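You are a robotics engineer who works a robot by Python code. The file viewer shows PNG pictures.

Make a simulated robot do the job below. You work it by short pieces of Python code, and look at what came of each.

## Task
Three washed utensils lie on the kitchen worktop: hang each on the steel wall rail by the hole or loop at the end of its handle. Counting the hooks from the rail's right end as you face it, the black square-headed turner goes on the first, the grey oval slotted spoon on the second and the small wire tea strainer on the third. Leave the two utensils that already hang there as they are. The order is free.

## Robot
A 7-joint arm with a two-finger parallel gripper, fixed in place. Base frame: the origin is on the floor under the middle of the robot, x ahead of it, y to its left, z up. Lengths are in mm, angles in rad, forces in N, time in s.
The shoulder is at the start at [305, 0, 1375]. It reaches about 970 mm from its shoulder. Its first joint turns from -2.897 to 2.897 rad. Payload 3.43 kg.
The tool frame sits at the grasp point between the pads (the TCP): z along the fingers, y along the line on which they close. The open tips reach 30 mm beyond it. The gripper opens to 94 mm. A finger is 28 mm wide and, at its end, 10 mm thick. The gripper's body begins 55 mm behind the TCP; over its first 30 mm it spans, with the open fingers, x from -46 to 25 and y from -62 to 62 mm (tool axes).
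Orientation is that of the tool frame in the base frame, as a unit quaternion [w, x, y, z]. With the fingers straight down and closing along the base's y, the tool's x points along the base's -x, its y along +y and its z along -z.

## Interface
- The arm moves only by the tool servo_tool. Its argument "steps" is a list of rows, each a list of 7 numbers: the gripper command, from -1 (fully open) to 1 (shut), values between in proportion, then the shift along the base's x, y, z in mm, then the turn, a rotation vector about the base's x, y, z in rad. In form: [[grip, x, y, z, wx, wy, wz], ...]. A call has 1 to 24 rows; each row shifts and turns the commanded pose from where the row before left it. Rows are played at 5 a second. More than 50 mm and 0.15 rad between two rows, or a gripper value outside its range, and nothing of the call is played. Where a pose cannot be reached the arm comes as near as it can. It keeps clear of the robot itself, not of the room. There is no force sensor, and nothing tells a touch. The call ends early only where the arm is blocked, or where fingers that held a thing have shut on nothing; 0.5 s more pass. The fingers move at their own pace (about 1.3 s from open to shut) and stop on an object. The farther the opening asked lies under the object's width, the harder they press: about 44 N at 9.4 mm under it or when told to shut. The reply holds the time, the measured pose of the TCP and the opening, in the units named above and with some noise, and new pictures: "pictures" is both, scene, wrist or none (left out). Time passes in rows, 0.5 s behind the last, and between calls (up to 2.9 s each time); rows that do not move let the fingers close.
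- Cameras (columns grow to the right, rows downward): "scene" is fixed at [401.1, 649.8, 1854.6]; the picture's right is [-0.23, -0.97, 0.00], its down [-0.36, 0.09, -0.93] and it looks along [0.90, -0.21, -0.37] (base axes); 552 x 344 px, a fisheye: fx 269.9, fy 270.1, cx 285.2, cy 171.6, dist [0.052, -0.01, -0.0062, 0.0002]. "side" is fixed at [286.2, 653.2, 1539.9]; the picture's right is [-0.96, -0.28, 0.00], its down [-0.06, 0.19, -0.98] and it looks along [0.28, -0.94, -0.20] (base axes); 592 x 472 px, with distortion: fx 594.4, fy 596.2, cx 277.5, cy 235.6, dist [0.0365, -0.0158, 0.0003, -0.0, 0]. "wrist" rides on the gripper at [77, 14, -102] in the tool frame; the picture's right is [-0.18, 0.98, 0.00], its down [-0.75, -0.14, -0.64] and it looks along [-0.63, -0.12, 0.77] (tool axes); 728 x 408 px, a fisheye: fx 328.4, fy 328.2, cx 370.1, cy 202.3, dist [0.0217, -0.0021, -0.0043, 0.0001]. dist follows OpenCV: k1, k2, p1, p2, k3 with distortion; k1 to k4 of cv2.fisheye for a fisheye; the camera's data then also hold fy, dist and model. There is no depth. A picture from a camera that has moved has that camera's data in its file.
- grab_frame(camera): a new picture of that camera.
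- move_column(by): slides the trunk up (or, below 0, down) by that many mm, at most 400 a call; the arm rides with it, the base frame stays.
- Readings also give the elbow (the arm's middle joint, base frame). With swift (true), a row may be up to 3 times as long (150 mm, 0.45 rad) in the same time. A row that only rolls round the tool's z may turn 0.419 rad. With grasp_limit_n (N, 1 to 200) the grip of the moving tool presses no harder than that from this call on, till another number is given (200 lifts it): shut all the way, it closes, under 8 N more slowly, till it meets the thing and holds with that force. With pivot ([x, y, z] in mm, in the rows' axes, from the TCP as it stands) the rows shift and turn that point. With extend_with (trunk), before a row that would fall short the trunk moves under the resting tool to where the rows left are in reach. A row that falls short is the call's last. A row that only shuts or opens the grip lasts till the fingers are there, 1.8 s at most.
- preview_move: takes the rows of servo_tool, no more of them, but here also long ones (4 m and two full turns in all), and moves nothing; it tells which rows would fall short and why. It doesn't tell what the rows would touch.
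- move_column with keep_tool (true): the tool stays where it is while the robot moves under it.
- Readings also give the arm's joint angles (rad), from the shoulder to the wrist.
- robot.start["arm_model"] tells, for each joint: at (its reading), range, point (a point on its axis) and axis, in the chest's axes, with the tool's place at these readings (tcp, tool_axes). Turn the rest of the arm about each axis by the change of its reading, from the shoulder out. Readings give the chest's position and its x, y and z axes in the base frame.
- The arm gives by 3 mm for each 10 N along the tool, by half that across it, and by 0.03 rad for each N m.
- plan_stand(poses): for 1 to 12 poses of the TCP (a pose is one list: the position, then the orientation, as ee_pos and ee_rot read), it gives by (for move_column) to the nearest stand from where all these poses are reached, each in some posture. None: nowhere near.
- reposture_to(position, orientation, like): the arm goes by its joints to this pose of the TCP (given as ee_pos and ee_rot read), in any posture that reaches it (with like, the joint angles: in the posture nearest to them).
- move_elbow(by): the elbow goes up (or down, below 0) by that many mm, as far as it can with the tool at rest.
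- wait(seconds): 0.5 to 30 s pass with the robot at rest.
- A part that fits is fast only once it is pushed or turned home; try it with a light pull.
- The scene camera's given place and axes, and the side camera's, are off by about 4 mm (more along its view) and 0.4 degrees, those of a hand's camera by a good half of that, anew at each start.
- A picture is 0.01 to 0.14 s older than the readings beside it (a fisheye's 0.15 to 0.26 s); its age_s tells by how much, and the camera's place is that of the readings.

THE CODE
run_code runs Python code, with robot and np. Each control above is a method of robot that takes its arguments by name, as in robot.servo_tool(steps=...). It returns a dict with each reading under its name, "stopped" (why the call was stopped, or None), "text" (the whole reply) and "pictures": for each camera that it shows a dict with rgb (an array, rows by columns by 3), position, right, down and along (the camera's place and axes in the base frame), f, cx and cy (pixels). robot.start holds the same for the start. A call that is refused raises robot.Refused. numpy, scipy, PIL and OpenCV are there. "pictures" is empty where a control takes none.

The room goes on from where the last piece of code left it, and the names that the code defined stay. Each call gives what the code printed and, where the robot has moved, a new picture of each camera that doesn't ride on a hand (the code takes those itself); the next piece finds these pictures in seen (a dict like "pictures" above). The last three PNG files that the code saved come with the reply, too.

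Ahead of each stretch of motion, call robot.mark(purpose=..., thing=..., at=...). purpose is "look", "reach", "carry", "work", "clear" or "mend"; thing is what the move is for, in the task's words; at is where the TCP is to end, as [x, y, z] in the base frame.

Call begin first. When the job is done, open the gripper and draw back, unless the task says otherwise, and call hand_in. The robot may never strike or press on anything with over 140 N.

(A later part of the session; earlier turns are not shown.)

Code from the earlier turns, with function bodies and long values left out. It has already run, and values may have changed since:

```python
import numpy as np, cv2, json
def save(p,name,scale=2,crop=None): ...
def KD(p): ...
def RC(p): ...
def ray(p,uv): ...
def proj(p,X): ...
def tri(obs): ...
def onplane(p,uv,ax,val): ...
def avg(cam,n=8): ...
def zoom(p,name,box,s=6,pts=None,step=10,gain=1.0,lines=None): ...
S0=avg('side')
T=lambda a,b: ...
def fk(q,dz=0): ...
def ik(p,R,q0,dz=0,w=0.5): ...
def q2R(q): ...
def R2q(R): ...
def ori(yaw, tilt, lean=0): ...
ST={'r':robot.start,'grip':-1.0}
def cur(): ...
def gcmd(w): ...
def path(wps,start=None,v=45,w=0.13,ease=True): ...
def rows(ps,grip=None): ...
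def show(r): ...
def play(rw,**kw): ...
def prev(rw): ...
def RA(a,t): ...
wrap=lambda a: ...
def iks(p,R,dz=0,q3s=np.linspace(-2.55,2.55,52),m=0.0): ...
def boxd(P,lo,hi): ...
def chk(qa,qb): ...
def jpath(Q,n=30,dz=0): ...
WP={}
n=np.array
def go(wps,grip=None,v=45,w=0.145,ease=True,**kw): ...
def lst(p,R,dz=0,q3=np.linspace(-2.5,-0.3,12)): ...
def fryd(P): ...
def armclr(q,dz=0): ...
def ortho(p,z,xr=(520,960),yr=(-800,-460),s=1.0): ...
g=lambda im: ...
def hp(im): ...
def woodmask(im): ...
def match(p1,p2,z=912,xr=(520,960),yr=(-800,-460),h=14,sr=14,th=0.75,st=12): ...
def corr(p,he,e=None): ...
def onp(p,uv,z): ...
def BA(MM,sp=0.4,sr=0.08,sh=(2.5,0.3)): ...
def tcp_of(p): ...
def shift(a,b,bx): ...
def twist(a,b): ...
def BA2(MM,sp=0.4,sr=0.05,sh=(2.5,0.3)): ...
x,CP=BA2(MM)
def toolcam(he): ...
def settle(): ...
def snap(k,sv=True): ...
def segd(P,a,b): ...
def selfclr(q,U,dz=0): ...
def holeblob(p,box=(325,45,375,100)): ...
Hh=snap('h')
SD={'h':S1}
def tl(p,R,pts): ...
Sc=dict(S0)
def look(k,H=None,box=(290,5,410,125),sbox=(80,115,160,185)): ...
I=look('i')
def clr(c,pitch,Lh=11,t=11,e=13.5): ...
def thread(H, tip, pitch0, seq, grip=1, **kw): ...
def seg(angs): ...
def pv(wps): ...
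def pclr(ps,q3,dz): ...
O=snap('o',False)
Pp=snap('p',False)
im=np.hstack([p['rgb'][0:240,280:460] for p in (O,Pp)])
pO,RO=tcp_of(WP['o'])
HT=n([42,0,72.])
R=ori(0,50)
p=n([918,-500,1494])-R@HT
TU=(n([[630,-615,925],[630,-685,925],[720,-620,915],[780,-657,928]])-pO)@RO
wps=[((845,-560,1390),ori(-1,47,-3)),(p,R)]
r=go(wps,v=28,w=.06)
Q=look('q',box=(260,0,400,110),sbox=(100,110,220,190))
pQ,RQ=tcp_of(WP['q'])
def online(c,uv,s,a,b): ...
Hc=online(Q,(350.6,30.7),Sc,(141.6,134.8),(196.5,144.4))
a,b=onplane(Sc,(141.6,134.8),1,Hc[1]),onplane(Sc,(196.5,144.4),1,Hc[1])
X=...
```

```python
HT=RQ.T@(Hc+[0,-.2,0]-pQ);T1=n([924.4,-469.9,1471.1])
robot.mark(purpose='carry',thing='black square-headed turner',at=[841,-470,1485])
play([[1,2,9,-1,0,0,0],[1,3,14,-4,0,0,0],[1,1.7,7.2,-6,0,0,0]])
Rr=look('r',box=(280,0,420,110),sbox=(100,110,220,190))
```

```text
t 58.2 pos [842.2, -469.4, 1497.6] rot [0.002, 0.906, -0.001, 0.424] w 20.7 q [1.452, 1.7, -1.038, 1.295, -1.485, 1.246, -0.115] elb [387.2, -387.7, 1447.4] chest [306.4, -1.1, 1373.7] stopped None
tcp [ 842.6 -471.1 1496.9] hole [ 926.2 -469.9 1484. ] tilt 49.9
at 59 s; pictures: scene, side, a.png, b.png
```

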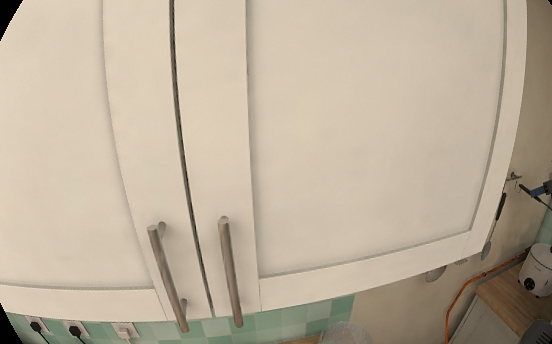

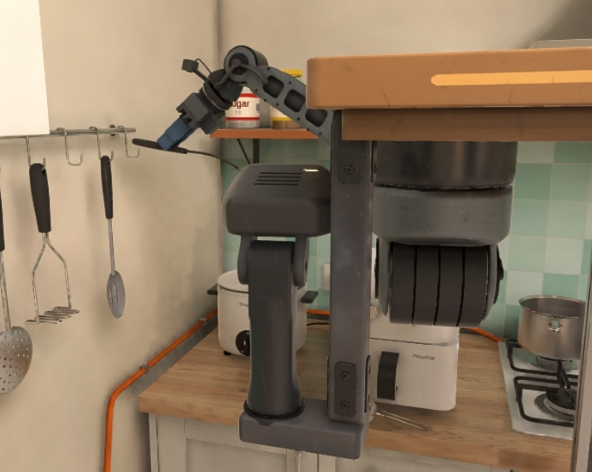

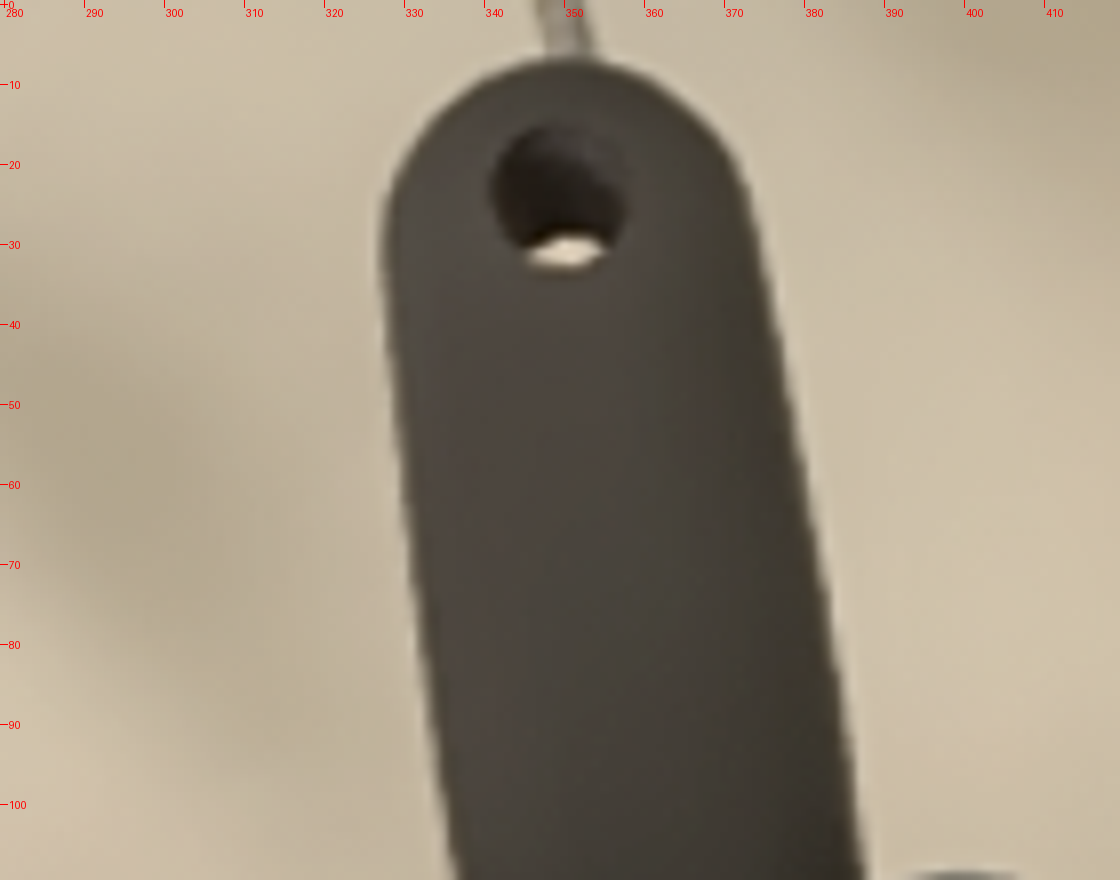

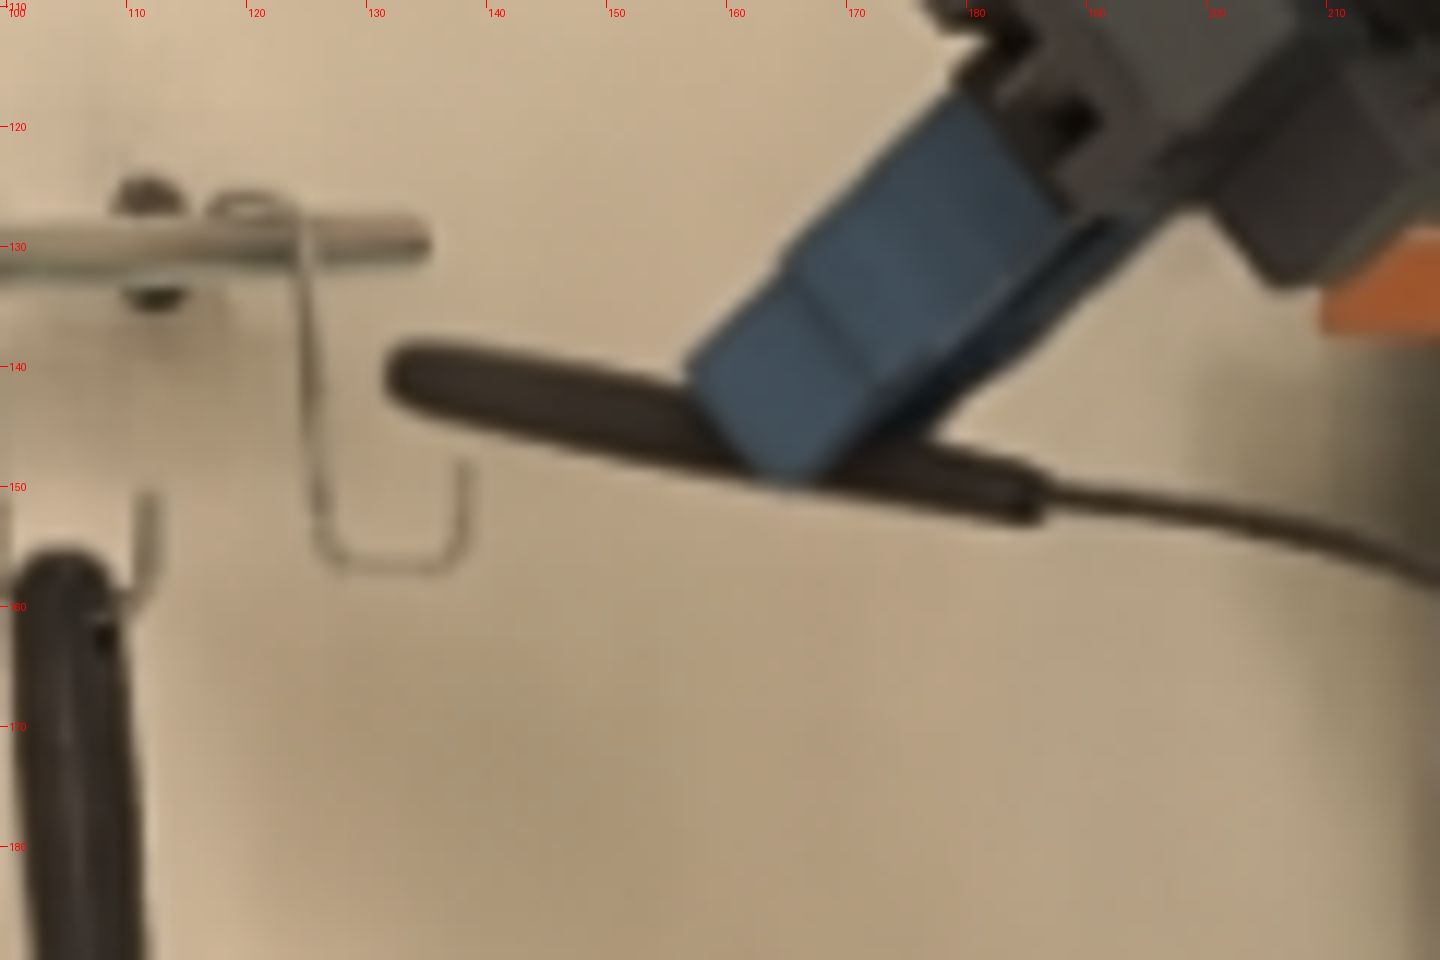

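```python
ys=onplane(Rr,(350.3,3),0,952.5);print(ys,onplane(Q,(301,10),0,952.5))
dy=float(np.clip(ys[1]-(-469.9),-1.5,1.5))
play([[1,-1.5,dy,-4,0,0,0],[1,0,0,-6,0,0,0],[1,0,0,-6,0,0,0],[1,0,0,-3,0,0,0]])
Ss=look('s',box=(300,0,400,80),sbox=(100,110,220,190))
```

```text
[ 952.5 -470.5 1478.4] [ 952.5 -469.6 1483.7]
t 60.0 pos [841.5, -470.8, 1479.5] rot [0.001, 0.906, 0.0, 0.424] w 20.7 q [1.468, 1.672, -1.051, 1.33, -1.499, 1.227, -0.11] elb [380.9, -394.2, 1435.1] chest [306.4, -1.1, 1373.7] stopped None
tcp [ 840.1 -470.9 1478.4] hole [ 923.7 -469.6 1465.5] tilt 50.0
at 60 s; pictures: scene, side, a.png, b.png
```

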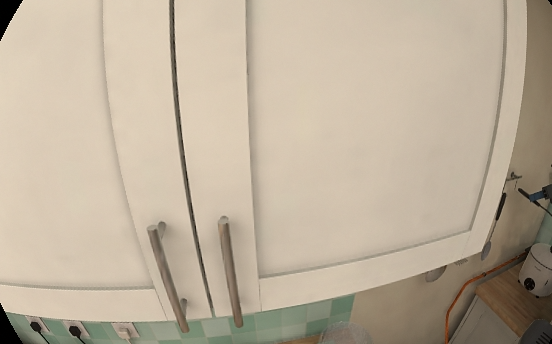

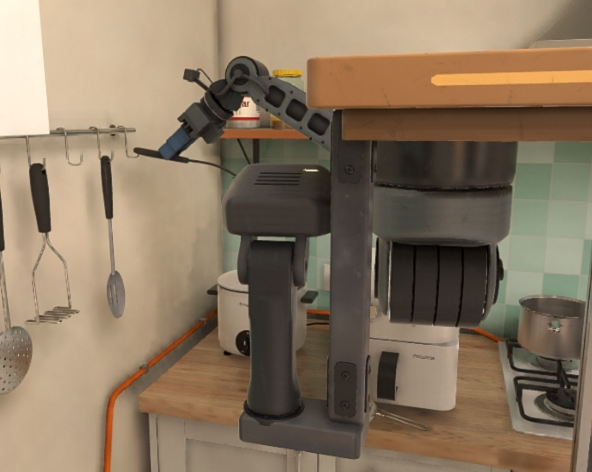

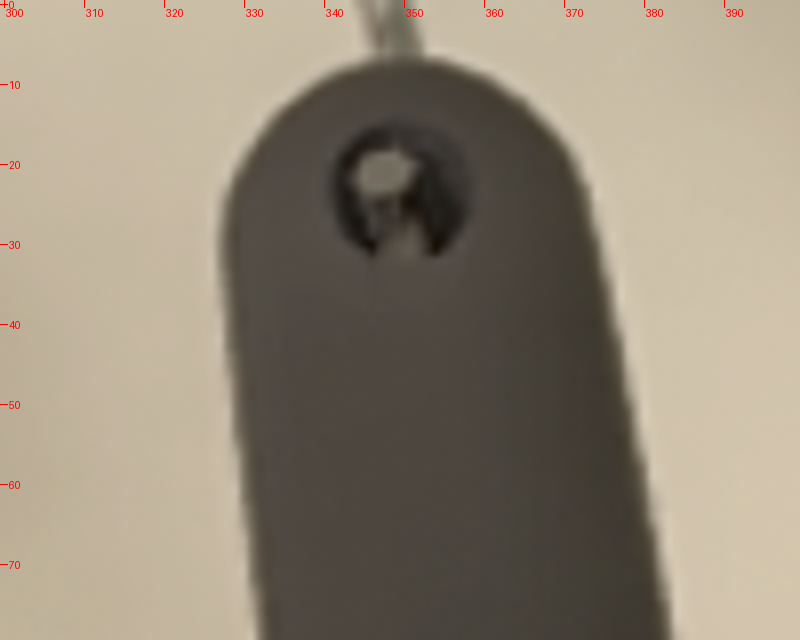

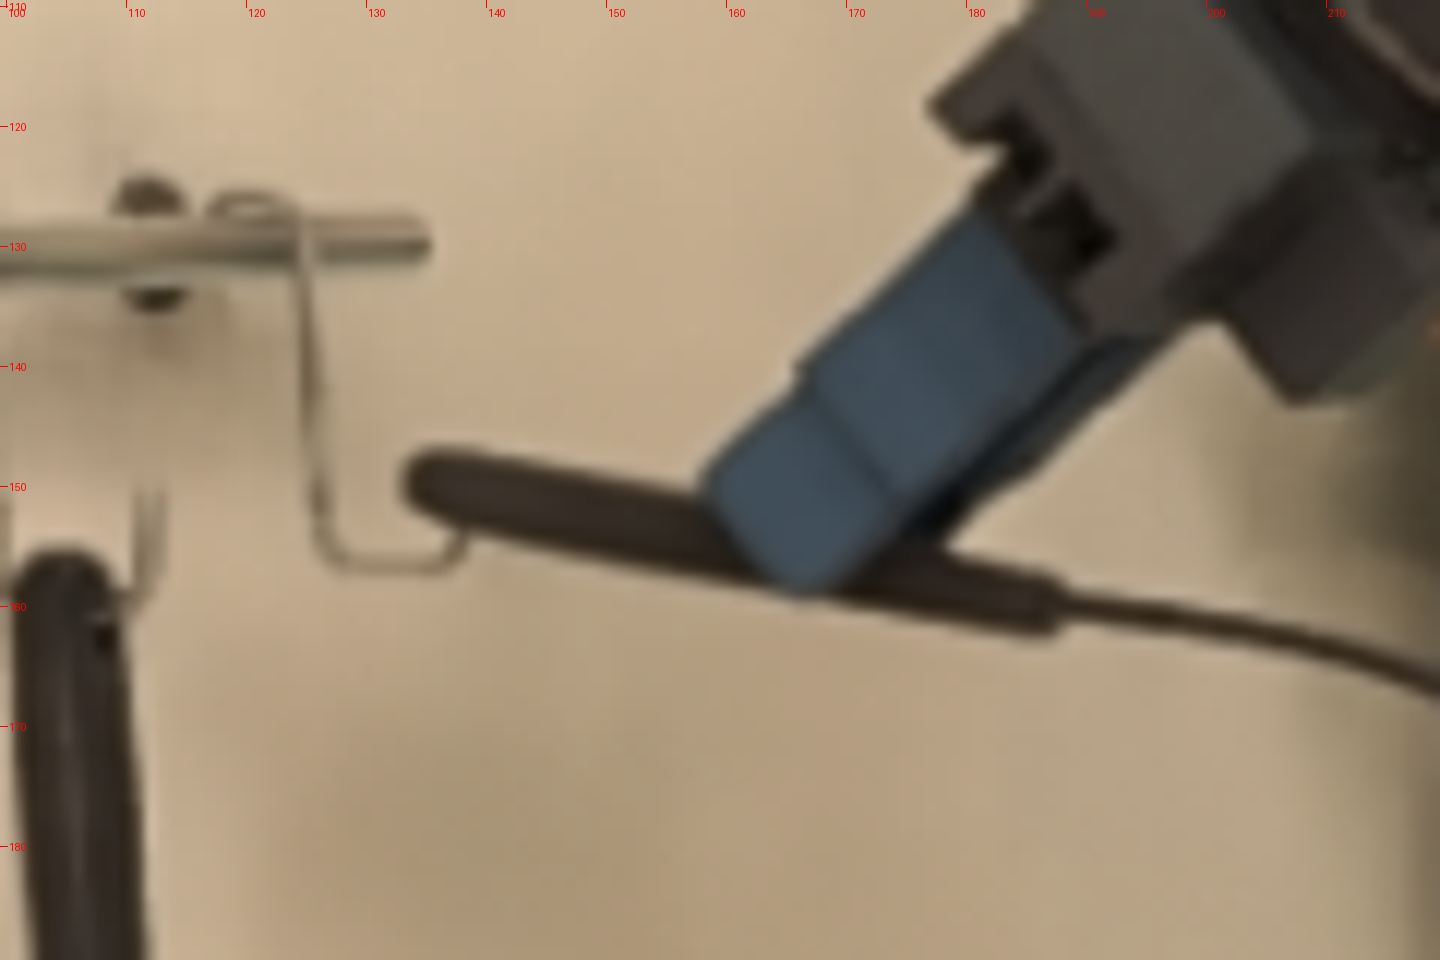

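```python
pS,RS=tcp_of(WP['s']);T1=pS+RS@HT+[.5,.9,6.3];print(T1)
PP=n([[8,0,-7],[14,.4,-9.5],[18,.7,-11],[24,1.3,-12.2],[32,2.2,-13.4],[40,3.1,-14.6],[48,4.3,-15.7],[56,5.5,-16.6],[64,6.7,-17.4],[72,8.2,-18.2],[80,10.2,-19],[88,13,-20.5]])
for a,dx,dz in seg([20,35,48,60,72,86]):
    R=ori(0,a+42);p=T1+[dx,0,dz]-R@HT;print(a,p.round())
    for q,e in iks(p,R,0,np.linspace(-1.8,0,7)):
        if q[1]>0 and q[4]<0.5: print('   ',q.round(2),e.round())
wps=[(T1+[dx,0,dz]-ori(0,a+42)@HT,ori(0,a+42)) for a,dx,dz in seg(np.arange(12,89,4))];print(pv(wps))
```

```text
[ 924.15324542 -468.68891748 1471.81759108]
20 [ 841. -470. 1456.]
    [ 1.63  2.13 -1.8   1.48 -0.4   0.42 -0.67] [ 323. -348. 1582.]
    [ 1.65  1.9  -1.5   1.48 -1.03  0.6  -0.25] [ 314. -383. 1506.]
    [ 1.6   1.65 -1.2   1.48 -1.42  0.87 -0.11] [ 333. -402. 1419.]
    [ 1.47  1.43 -0.9   1.48 -1.69  1.14 -0.1 ] [ 375. -398. 1344.]
    [ 1.31  1.28 -0.6   1.48 -1.92  1.38 -0.16] [ 429. -377. 1292.]
    [ 1.12  1.2  -0.3   1.48 -2.13  1.57 -0.26] [ 485. -346. 1263.]
    [ 0.93  1.17  0.    1.48 -2.34  1.74 -0.39] [ 538. -309. 1254.]
35 [ 846. -470. 1431.]
    [ 1.67  2.01 -1.8   1.59 -2.78 -0.18  1.61] [ 306. -371. 1538.]
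    [ 1.67  2.01 -1.8   1.59  0.36  0.18 -1.53] [ 306. -371. 1538.]
    [ 1.69  1.74 -1.5   1.59 -1.09  0.31 -0.31] [ 296. -399. 1447.]
    [ 1.64  1.48 -1.2   1.59 -1.53  0.6  -0.13] [ 317. -404. 1351.]
    [ 1.51  1.26 -0.9   1.59 -1.75  0.88 -0.16] [ 361. -389. 1275.]
    [ 1.34  1.11 -0.6   1.59 -1.92  1.11 -0.23] [ 414. -361. 1227.]
    [ 1.15  1.03 -0.3   1.59 -2.07  1.3  -0.33] [ 467. -328. 1201.]
    [ 0.94  1.01  0.    1.59 -2.23  1.47 -0.44] [ 518. -293. 1193.]
48 [ 856. -470. 1412.]
    [ 1.66  1.86 -1.8   1.61 -1.77 -0.26  0.48] [ 308. -391. 1483.]
    [ 1.69  1.59 -1.5   1.61 -0.73  0.1  -0.81] [ 299. -405. 1386.]
    [ 1.63  1.33 -1.2   1.61 -1.53  0.38 -0.27] [ 321. -396. 1292.]
    [ 1.5   1.12 -0.9   1.61 -1.73  0.65 -0.3 ] [ 363. -371. 1222.]
    [ 1.33  0.99 -0.6   1.61 -1.87  0.87 -0.37] [ 411. -339. 1179.]
    [ 1.14  0.91 -0.3   1.61 -1.99  1.05 -0.46] [ 459. -305. 1157.]
    [ 0.94  0.89  0.    1.61 -2.1   1.21 -0.55] [ 505. -272. 1150.]
60 [ 869. -470. 1397.]
    [ 1.62  1.73 -1.8   1.57 -1.61 -0.44  0.2 ] [ 323. -401. 1429.]
    [ 1.64  1.46 -1.5   1.57 -2.19 -0.16  0.52] [ 316. -403. 1333.]
    [ 1.59  1.21 -1.2   1.57 -1.12  0.2  -0.79] [ 336. -383. 1247.]
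    [ 1.47  1.02 -0.9   1.57 -1.52  0.44 -0.6 ] [ 374. -351. 1185.]
    [ 1.3   0.9  -0.6   1.57 -1.7   0.64 -0.62] [ 417. -317. 1148.]
    [ 1.11  0.83 -0.3   1.57 -1.82  0.82 -0.67] [ 459. -284. 1129.]
    [ 0.91  0.8   0.    1.57 -1.93  0.97 -0.73] [ 500. -252. 1124.]
72 [ 884. -470. 1384.]
    [ 1.55  1.6  -1.8   1.48 -1.64 -0.65  0.13] [ 353. -402. 1379.]
    [ 1.57  1.36 -1.5   1.48 -2.05 -0.38  0.28] [ 346. -395. 1292.]
    [ 1.52  1.13 -1.2   1.48  0.15  0.22 -2.14] [ 363. -368. 1216.]
    [ 1.4   0.96 -0.9   1.48 -0.86  0.31 -1.33] [ 394. -334. 1163.]
    [ 1.25  0.84 -0.6   1.48 -1.27  0.47 -1.1 ] [ 430. -299. 1132.]
    [ 1.07  0.78 -0.3   1.48 -1.48  0.63 -1.04] [ 466. -267. 1115.]
    [ 0.88  0.76  0.    1.48 -1.63  0.78 -1.03] [ 502. -236. 1110.]
86 [ 907. -470. 1373.]
    [ 1.42  1.49 -1.8   1.29 -1.7  -0.91  0.14] [ 405. -391. 1333.]
    [ 1.43  1.28 -1.5   1.29 -2.06 -0.69  0.24] [ 398. -378. 1263.]
    [ 1.39  1.09 -1.2   1.29 -2.53 -0.53  0.49] [ 408. -352. 1203.]
    [ 1.29  0.95 -0.9   1.29  0.05  0.47 -2.27] [ 430. -319. 1159.]
    [ 1.15  0.85 -0.6   1.29 -0.46  0.5  -1.93] [ 458. -287. 1132.]
    [ 0.99  0.79 -0.3   1.29 -0.83  0.59 -1.7 ] [ 487. -255. 1118.]
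    [ 0.82  0.77  0.    1.29 -1.1   0.7  -1.57] [ 517. -226. 1113.]
every row is in reach
at 60 s; pictures: scene, side
```

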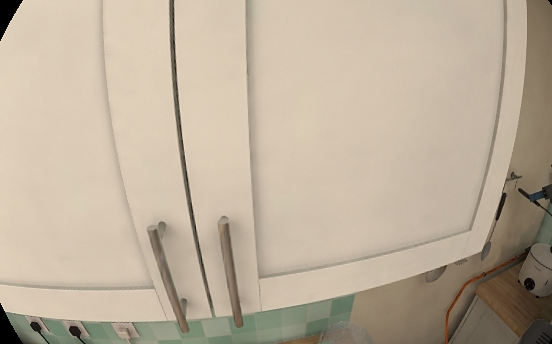

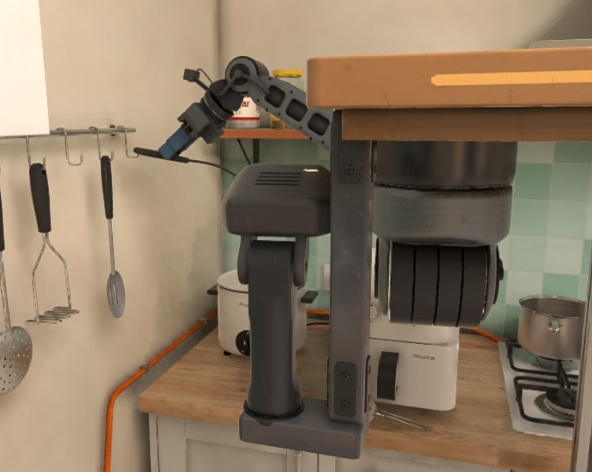

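```python
robot.mark(purpose='carry',thing='black square-headed turner',at=[909,-470,1372])
thread(HT,T1,8,seg([10,14,18,22,26,30,34,38,42,46,48]))
Tt=look('t',box=(300,0,400,80),sbox=(100,125,220,225))
```

```text
t 63.1 pos [857.1, -470.1, 1413.1] rot [0.002, 0.707, -0.001, 0.707] w 20.7 q [1.541, 1.178, -0.984, 1.616, -1.695, 0.578, -0.267] elb [350.9, -379.1, 1237.5] chest [306.3, -1.1, 1373.7] stopped None
tcp [ 856.9 -468.8 1411.4] hole [ 929.3 -467.7 1455. ] tilt 89.8
at 64 s; pictures: scene, side, a.png, b.png
```

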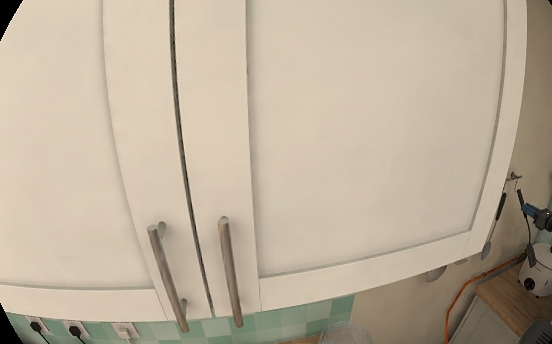

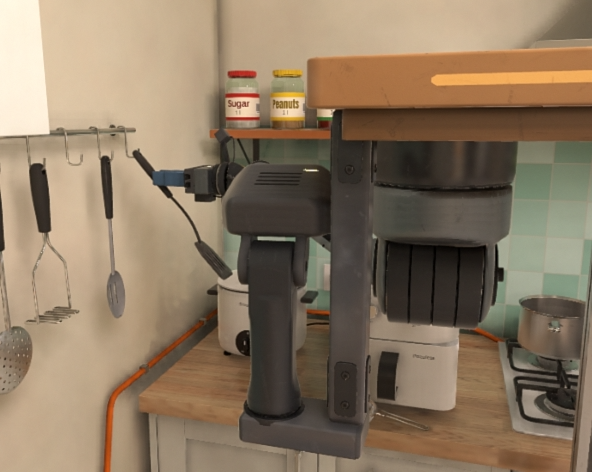

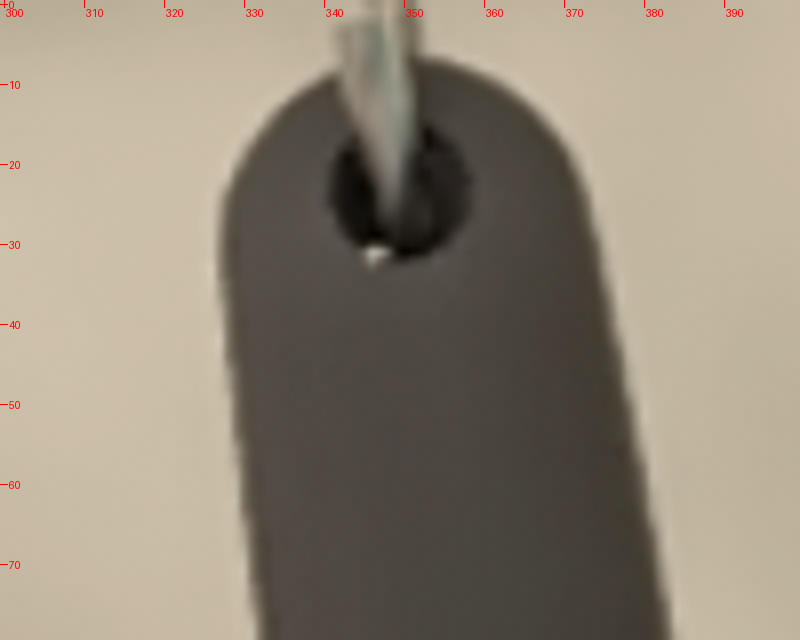

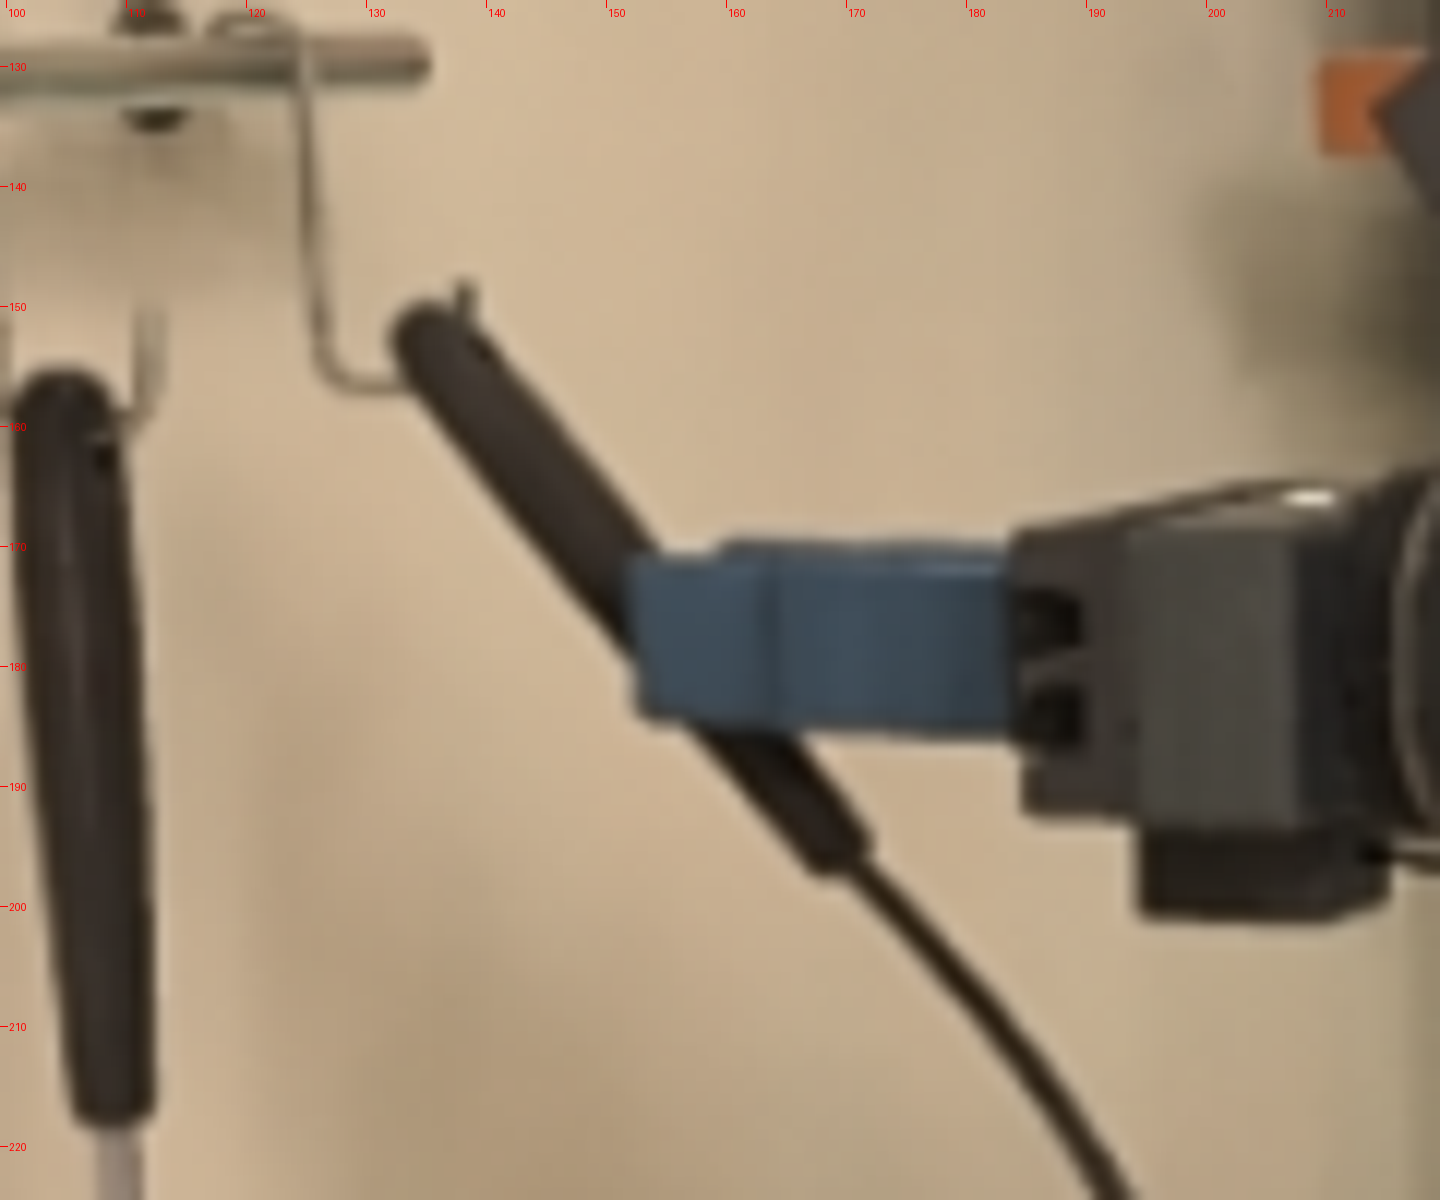

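```python
p,R=tcp_of(WP['t']);T1=p+R@HT-[3.7,0,-15.3]
thread(HT,T1,48,seg([50,54,58,61,64,67,70,73,76,79,82,85,87]))
Uu=look('u',box=(300,0,400,80),sbox=(100,125,220,225))
```

```text
t 66.5 pos [909.6, -468.2, 1372.0] rot [-0.001, 0.432, -0.003, 0.902] w 20.7 q [0.949, 0.784, -0.241, 1.285, -0.855, 0.599, -1.702] elb [491.2, -248.2, 1116.1] chest [306.6, -0.8, 1373.7] stopped None
tcp [ 909.2 -469.2 1370.9] hole [ 938.  -468.4 1450.3] tilt 128.7
at 67 s; pictures: scene, side, a.png, b.png
```

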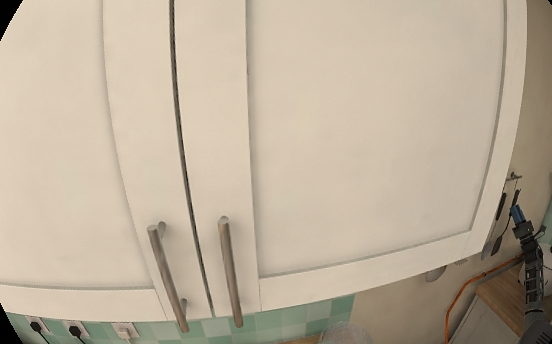

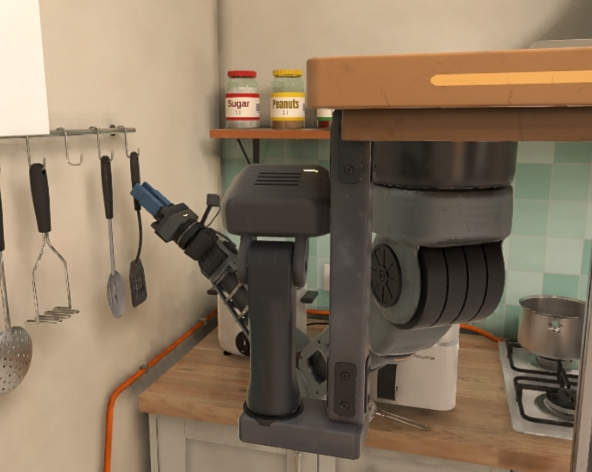

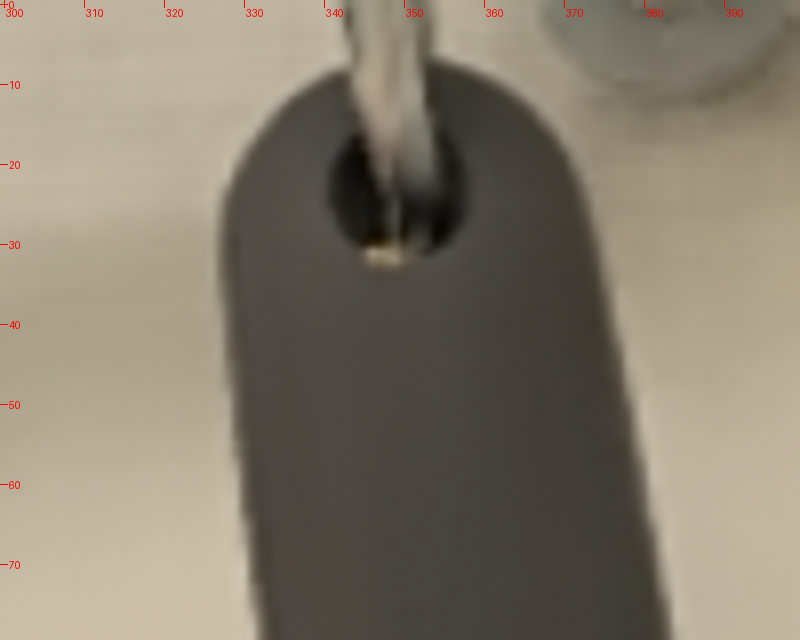

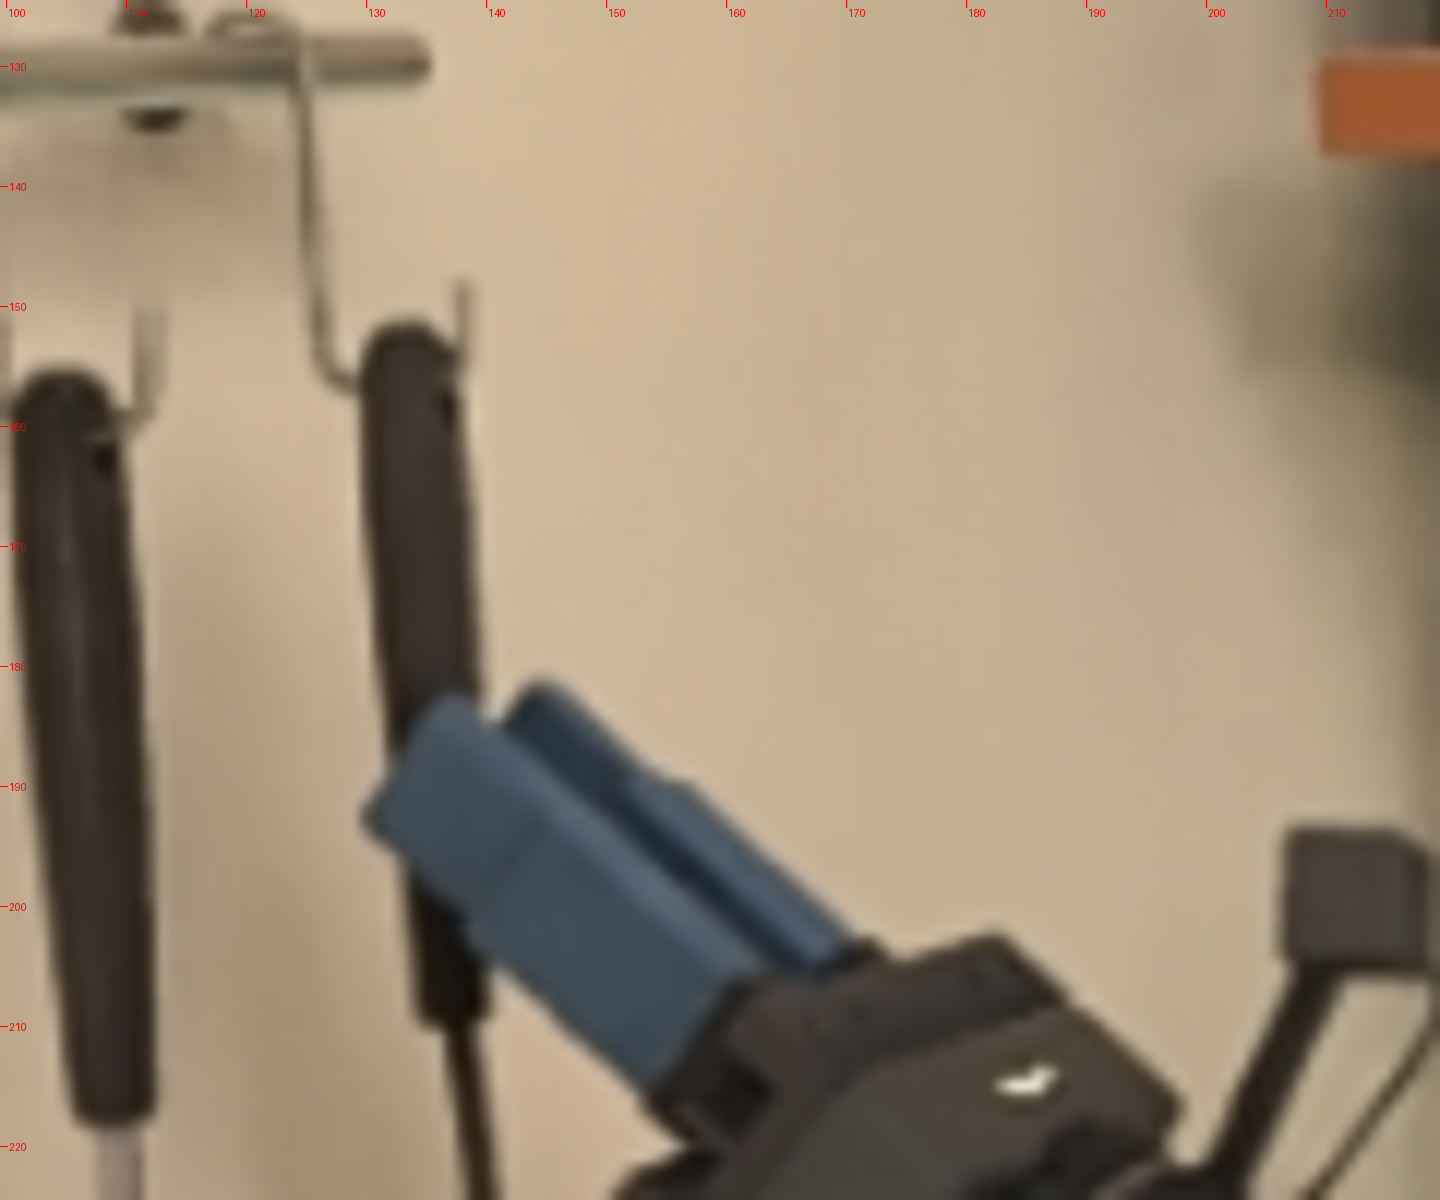

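```python
Gp=CP['g']
zoom(Gp,'a.png',(515,60,665,160),8,gain=1.4);zoom(S0,'b.png',(355,340,465,450),10,gain=1.3)
# side camera offset near the worktop, from points known through the wrist camera
for X,uv in [((953,-480,911.5),(139,395)),((833,-660,922),(220,364.7)),((953.5,-664.5,917),(177,360.5)),((784.7,-845.6,1142.8),(261.5,261))]: print(proj(S0,n(X)).round(1),uv)
print('edge',[onplane(Sc,uv,2,911.5) for uv in [(139,395),(238,408),(368,427),(470,442)]])
print('end',onplane(Sc,(428.5,428.3),2,913))
print('neck',tri([(CP['b'],n((561,103))),(Gp,n((573,110))),(Sc,n((375,411)))]))
print('fh',[onplane(Gp,uv,0,x) for uv,x in [((584,88),410),((583,125),410),((600,140),410),((620,145),410),((617,89),410),((641,99),378),((628,138),378)]])
for t,l in [(-10,18),(0,18)]:
    R=ori(180,t,l);p=n([350,-512,920])-30*R[:,2];print(R[:,2].round(2))
    for dz in (0,):
      for q,e in iks(p,R,dz,np.linspace(-2.5,2.5,11)):
        if q[1]>0: print('   ',q.round(2),e.round(),armclr(q,dz)['fryer'])
R=ori(0,35);p=n([924,-269,1480])-R@n([30,0,26])
for q,e in iks(p,R,0,np.linspace(-2.5,2.5,11)):
    if q[1]>0: print(' T ',q.round(2),e.round())
```

```text
[139.9 395. ] (139, 395)
[218.  365.7] (220, 364.7)
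[175.5 361.5] (177, 360.5)
[258.7 264.8] (261.5, 261)
edge [array([ 949.3, -470.8,  911.5]), array([ 710.8, -476.4,  911.5]), array([ 427.3, -477.4,  911.5]), array([ 228.8, -479.1,  911.5])]
end [ 308.5 -505.6  913. ]
neck (array([ 416.2, -511.1,  932.6]), [[-0.8, -0.9], [-1.0, 1.1], [0.9, -0.5]])
fh [array([ 410. , -551.5,  943.1]), array([ 410. , -493.8,  965.3]), array([ 410. , -478.9, 1018.7]), array([ 410. , -480.1, 1064.8]), array([ 410. , -551.8, 1029.9]), array([ 378. , -549.7, 1046.9]), array([ 378. , -494.2, 1038.9])]
[ 0.17 -0.3  -0.94]
    [ 2.12  1.79 -2.5   1.93  0.83 -0.45  0.27] [ 118. -354. 1432.] 62
    [ 2.12  1.79 -2.5   1.93 -2.31  0.45 -2.87] [ 118. -354. 1432.] 62
    [ 2.49  1.32 -2.    1.93  0.93 -0.99 -0.37] [  20. -262. 1258.] 62
    [ 2.49  1.32 -2.    1.93 -2.22  0.99  2.77] [  20. -262. 1258.] 62
    [ 2.64  0.64 -1.5   1.93  0.63 -1.54 -0.93] [ 112. -153. 1054.] 62
    [ 2.64  0.64 -1.5   1.93 -2.51  1.54  2.21] [ 112. -153. 1054.] 62
    [ 2.4   0.31 -1.    1.93  0.38 -1.73 -1.27] [ 223. -122.  998.] 62
    [ 2.4   0.31 -1.    1.93 -2.76  1.73  1.87] [ 223. -122.  998.] 62
    [ 2.    0.21 -0.5   1.93  0.26 -1.78 -1.42] [ 274. -116.  989.] 62
    [ 1.56  0.19  0.    1.93  0.18 -1.8  -1.52] [ 307. -115.  987.] 62
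    [ 1.13  0.21  0.5   1.93  0.09 -1.81 -1.62] [ 340. -116.  989.] 62
    [ 0.73  0.31  1.    1.93 -0.04 -1.82 -1.79] [ 391. -121.  998.] 62
    [ 0.49  0.64  1.5   1.93 -0.35 -1.74 -2.17] [ 503. -150. 1054.] 62
    [0.49 0.64 1.5  1.93 2.79 1.74 0.97] [ 503. -150. 1054.] 62
    [ 0.63  1.32  2.    1.93 -0.8  -1.32 -2.81] [ 595. -258. 1258.] 62
    [0.63 1.32 2.   1.93 2.34 1.32 0.33] [ 595. -258. 1258.] 62
    [ 1.01  1.79  2.5   1.93 -0.95 -0.79  2.99] [ 499. -351. 1432.] 62
    [ 1.01  1.79  2.5   1.93  2.19  0.79 -0.16] [ 499. -351. 1432.] 62
[-0.   -0.31 -0.95]
    [ 2.02  1.8  -2.5   1.93  0.93 -0.65  0.28] [ 152. -370. 1435.] 63
    [ 2.02  1.8  -2.5   1.93 -2.21  0.65 -2.86] [ 152. -370. 1435.] 63
    [ 2.4   1.33 -2.    1.93  0.86 -1.18 -0.24] [  46. -289. 1263.] 63
    [ 2.4   1.33 -2.    1.93 -2.28  1.18  2.9 ] [  46. -289. 1263.] 63
    [ 2.54  0.66 -1.5   1.93  0.48 -1.67 -0.84] [ 124. -173. 1058.] 63
    [ 2.54  0.66 -1.5   1.93 -2.66  1.67  2.3 ] [ 124. -173. 1058.] 63
    [ 2.3   0.32 -1.    1.93  0.19 -1.8  -1.22] [ 232. -132.  999.] 63
    [ 1.91  0.22 -0.5   1.93  0.05 -1.81 -1.38] [ 284. -121.  989.] 63
    [ 1.47  0.2   0.    1.93 -0.03 -1.82 -1.48] [ 318. -117.  988.] 63
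    [ 1.04  0.22  0.5   1.93 -0.12 -1.81 -1.59] [ 352. -115.  989.] 63
    [ 0.64  0.32  1.    1.93 -0.25 -1.78 -1.75] [ 404. -115.  999.] 63
    [ 0.4   0.66  1.5   1.93 -0.53 -1.63 -2.11] [ 519. -134. 1058.] 63
    [0.4  0.66 1.5  1.93 2.61 1.63 1.03] [ 519. -134. 1058.] 63
    [ 0.55  1.33  2.    1.93 -0.88 -1.12 -2.7 ] [ 618. -232. 1263.] 63
    [0.55 1.33 2.   1.93 2.26 1.12 0.44] [ 618. -232. 1263.] 63
    [ 0.92  1.8   2.5   1.93  2.23  0.59 -0.11] [ 530. -332. 1435.] 63
 T  [ 1.2   1.72 -1.    1.54  1.48 -1.57 -2.79] [ 480. -357. 1454.]
 T  [ 1.2   1.72 -1.    1.54 -1.66  1.57  0.36] [ 480. -357. 1454.]
 T  [-0.15  1.72  1.    1.54 -1.05 -1.98  1.99] [ 702.   24. 1454.]
 T  [-0.15  1.72  1.    1.54  2.09  1.98 -1.16] [ 702.   24. 1454.]
at 67 s; pictures: a.png, b.png
```

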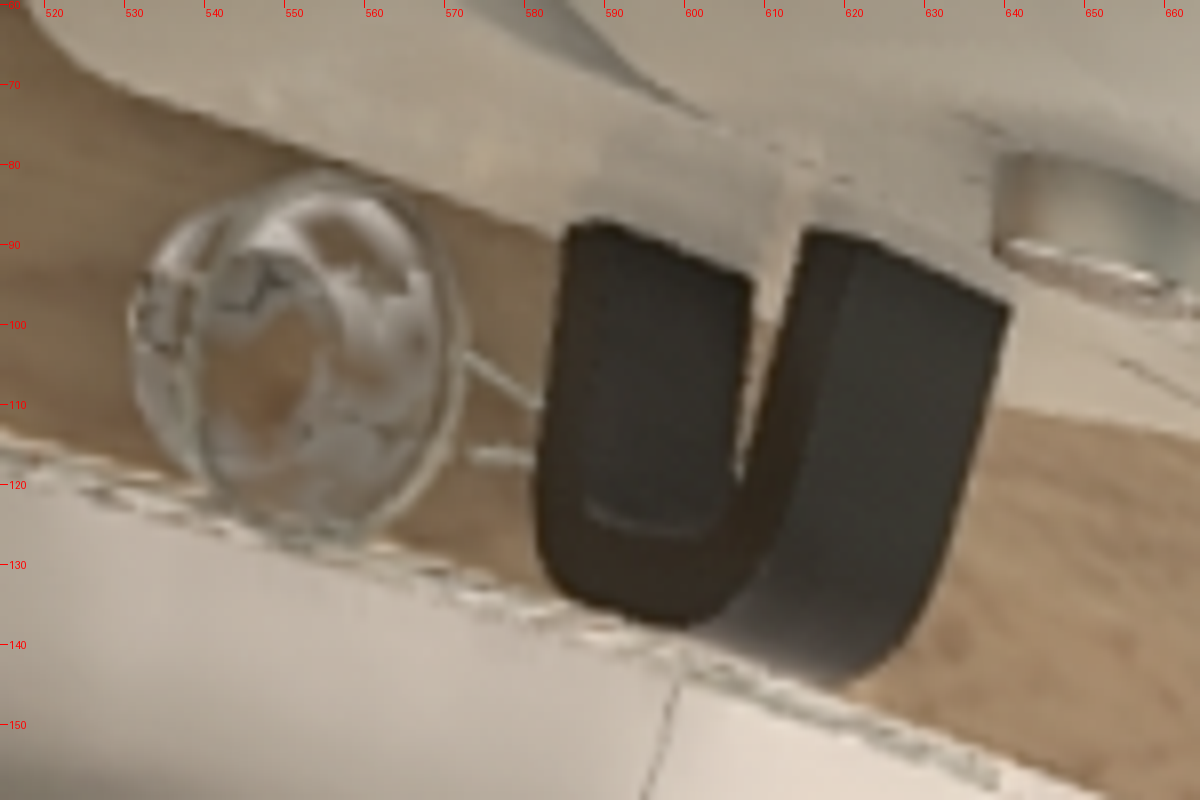

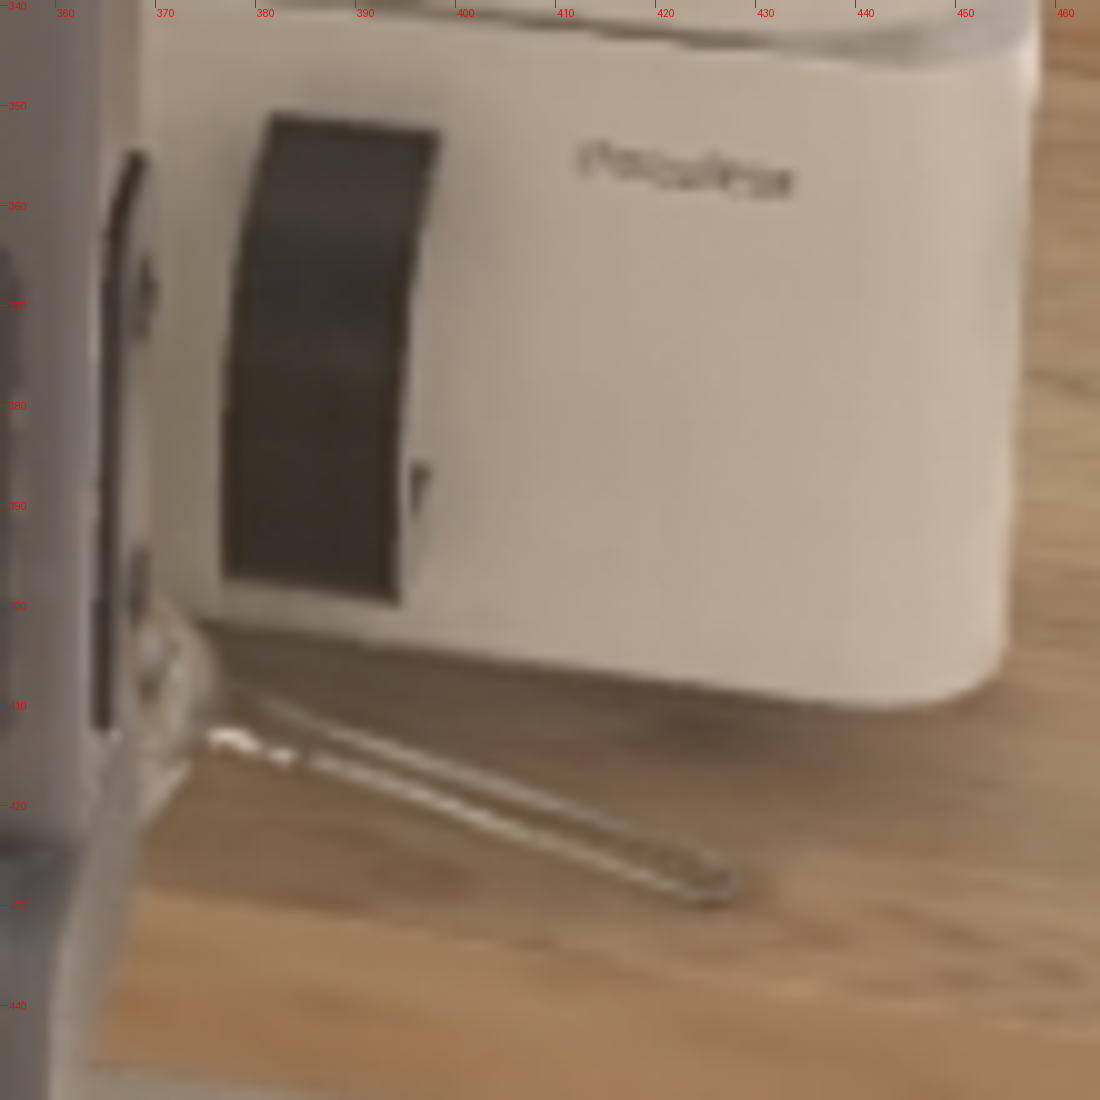

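```python
def lst2(p,R,q3=(-.8,-.4,0,.4,.8,1.2),dz=0):
    print(np.round(p),R[:,2].round(2))
    for q,e in iks(p,R,dz,q3):
        if abs(q[4])<1.7 and abs(q[0]-1)<1.8: print('   ',q.round(2),e.round(),armclr(q,dz)['fryer'])
Rs=ori(176,-33,12);Fs=n([372,-509,924.]);lst2(Fs-30*Rs[:,2],Rs)
lst2((335,-440,1010),ori(178,-10,25))
lst2((345,-470,990),ori(177,-25,15))
lst2((560,-380,1060),ori(200,0,20))
lst2((700,-400,1150),ori(225,0,35))
lst2((830,-440,1330),ori(0,120))
for t in (45,67): R=ori(0,t);lst2(n([924,-269,1480])-R@n([59,0,2]),R)
```

```text
[ 356. -503.  949.] [ 0.53 -0.21 -0.82]
    [ 2.36  0.29 -0.8   1.82  0.77 -1.69 -1.32] [ 225. -121.  997.] 54
    [ 2.04  0.24 -0.4   1.82  0.68 -1.76 -1.4 ] [ 262. -123.  992.] 54
    [ 1.7   0.22  0.    1.82  0.61 -1.82 -1.47] [ 290. -125.  990.] 54
    [ 1.36  0.24  0.4   1.82  0.53 -1.86 -1.55] [ 318. -130.  992.] 54
    [ 1.04  0.29  0.8   1.82  0.42 -1.91 -1.65] [ 354. -138.  997.] 54
    [ 0.78  0.44  1.2   1.82  0.22 -1.97 -1.85] [ 412. -156. 1017.] 54
    [-0.52 -1.21  1.2   1.82  1.36 -0.75 -0.8 ] [   2. -218. 1220.] 54
[ 335 -440 1010] [ 0.16 -0.42 -0.89]
    [ 2.34  0.1  -0.8   2.26  0.22 -1.87 -1.42] [280. -67. 977.] 149
    [ 1.97  0.07 -0.4   2.26  0.19 -1.88 -1.46] [295. -67. 976.] 149
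    [ 1.58  0.07  0.    2.26  0.17 -1.88 -1.49] [305. -67. 976.] 149
    [ 1.2   0.07  0.4   2.26  0.15 -1.89 -1.53] [316. -67. 976.] 149
    [ 0.82  0.1   0.8   2.26  0.12 -1.89 -1.57] [330. -68. 977.] 149
    [ 0.47  0.17  1.2   2.26  0.06 -1.9  -1.67] [363. -70. 980.] 149
    [-0.45 -1.25  1.2   2.26  0.72 -1.21 -0.28] [ -18. -197. 1234.] 149
[ 345 -470  990] [ 0.41 -0.26 -0.88]
    [ 2.38  0.24 -0.8   2.04  0.62 -1.85 -1.29] [ 236. -107.  991.] 89
    [ 2.03  0.19 -0.4   2.04  0.55 -1.9  -1.37] [ 269. -108.  987.] 89
    [ 1.68  0.18  0.    2.04  0.48 -1.94 -1.44] [ 294. -110.  986.] 89
    [ 1.32  0.19  0.4   2.04  0.42 -1.97 -1.52] [ 319. -113.  987.] 89
    [ 0.98  0.24  0.8   2.04  0.33 -2.01 -1.62] [ 352. -119.  991.] 89
    [-0.47 -1.3   1.2   2.04  1.14 -0.87 -0.54] [ -19. -208. 1253.] 89
[ 560 -380 1060] [ 0.12 -0.32 -0.94]
    [-0.04  0.53  1.2   2.23 -0.55 -1.98 -1.88] [ 524.  -28. 1035.] 199
[ 700 -400 1150] [ 0.41 -0.41 -0.82]
    [ 1.43  0.63 -0.8   2.1   0.34 -1.9  -1.16] [ 370. -252. 1065.] 202
    [ 1.12  0.51 -0.4   2.1   0.16 -1.96 -1.39] [ 419. -200. 1042.] 224
    [ 0.79  0.48  0.    2.1   0.01 -1.97 -1.58] [ 461. -158. 1036.] 235
    [ 0.47  0.51  0.4   2.1  -0.15 -1.96 -1.77] [ 504. -117. 1042.] 240
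    [ 0.16  0.63  0.8   2.1  -0.33 -1.91 -2.  ] [ 557.  -69. 1065.] 240
    [-0.09  0.89  1.2   2.1  -0.58 -1.75 -2.32] [ 630.   -9. 1133.] 240
[ 830 -440 1330] [0.87 0.   0.5 ]
    [ 1.44  0.69 -0.8   1.63 -0.87  0.41 -1.48] [ 370. -272. 1082.] 120
    [ 1.18  0.59 -0.4   1.63 -1.23  0.59 -1.27] [ 415. -229. 1059.] 132
    [ 0.9   0.55  0.    1.63 -1.43  0.76 -1.2 ] [ 458. -193. 1053.] 137
    [ 0.62  0.59  0.4   1.63  1.56 -0.93  1.95] [ 502. -160. 1059.] 137
    [ 0.62  0.59  0.4   1.63 -1.58  0.93 -1.19] [ 502. -160. 1059.] 137
    [ 0.37  0.69  0.8   1.63  1.4  -1.13  1.93] [ 555. -126. 1082.] 137
    [ 0.18  0.9   1.2   1.63  1.19 -1.4   1.85] [ 619.  -94. 1136.] 137
[ 881. -269. 1440.] [ 0.71  0.   -0.71]
    [ 1.16  1.4  -0.8   1.75  1.16 -1.63 -2.79] [ 494. -357. 1334.] 163
    [ 0.87  1.21 -0.4   1.75  0.84 -1.95 -3.  ] [ 569. -288. 1267.] 209
    [-0.26  1.75  1.2   1.75 -1.02 -1.79  1.81] [ 696.   66. 1461.] 479
[ 899. -269. 1426.] [ 0.92  0.   -0.39]
    [ 1.2   1.19 -0.8   1.91  0.92 -1.3  -2.82] [ 472. -348. 1249.] 138
    [ 0.59  0.95  0.    1.91  0.54 -1.74  2.99] [ 598. -195. 1173.] 298
    [ 0.27  1.01  0.4   1.91  0.3  -1.86  2.71] [ 649. -111. 1190.] 382
    [-0.03  1.19  0.8   1.91 -0.03 -1.91  2.34] [ 690.  -19. 1249.] 415
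    [-0.26  1.54  1.2   1.91 -0.45 -1.8   1.87] [ 705.   66. 1378.] 415
at 67 s; pictures: none, as the robot has not moved
```

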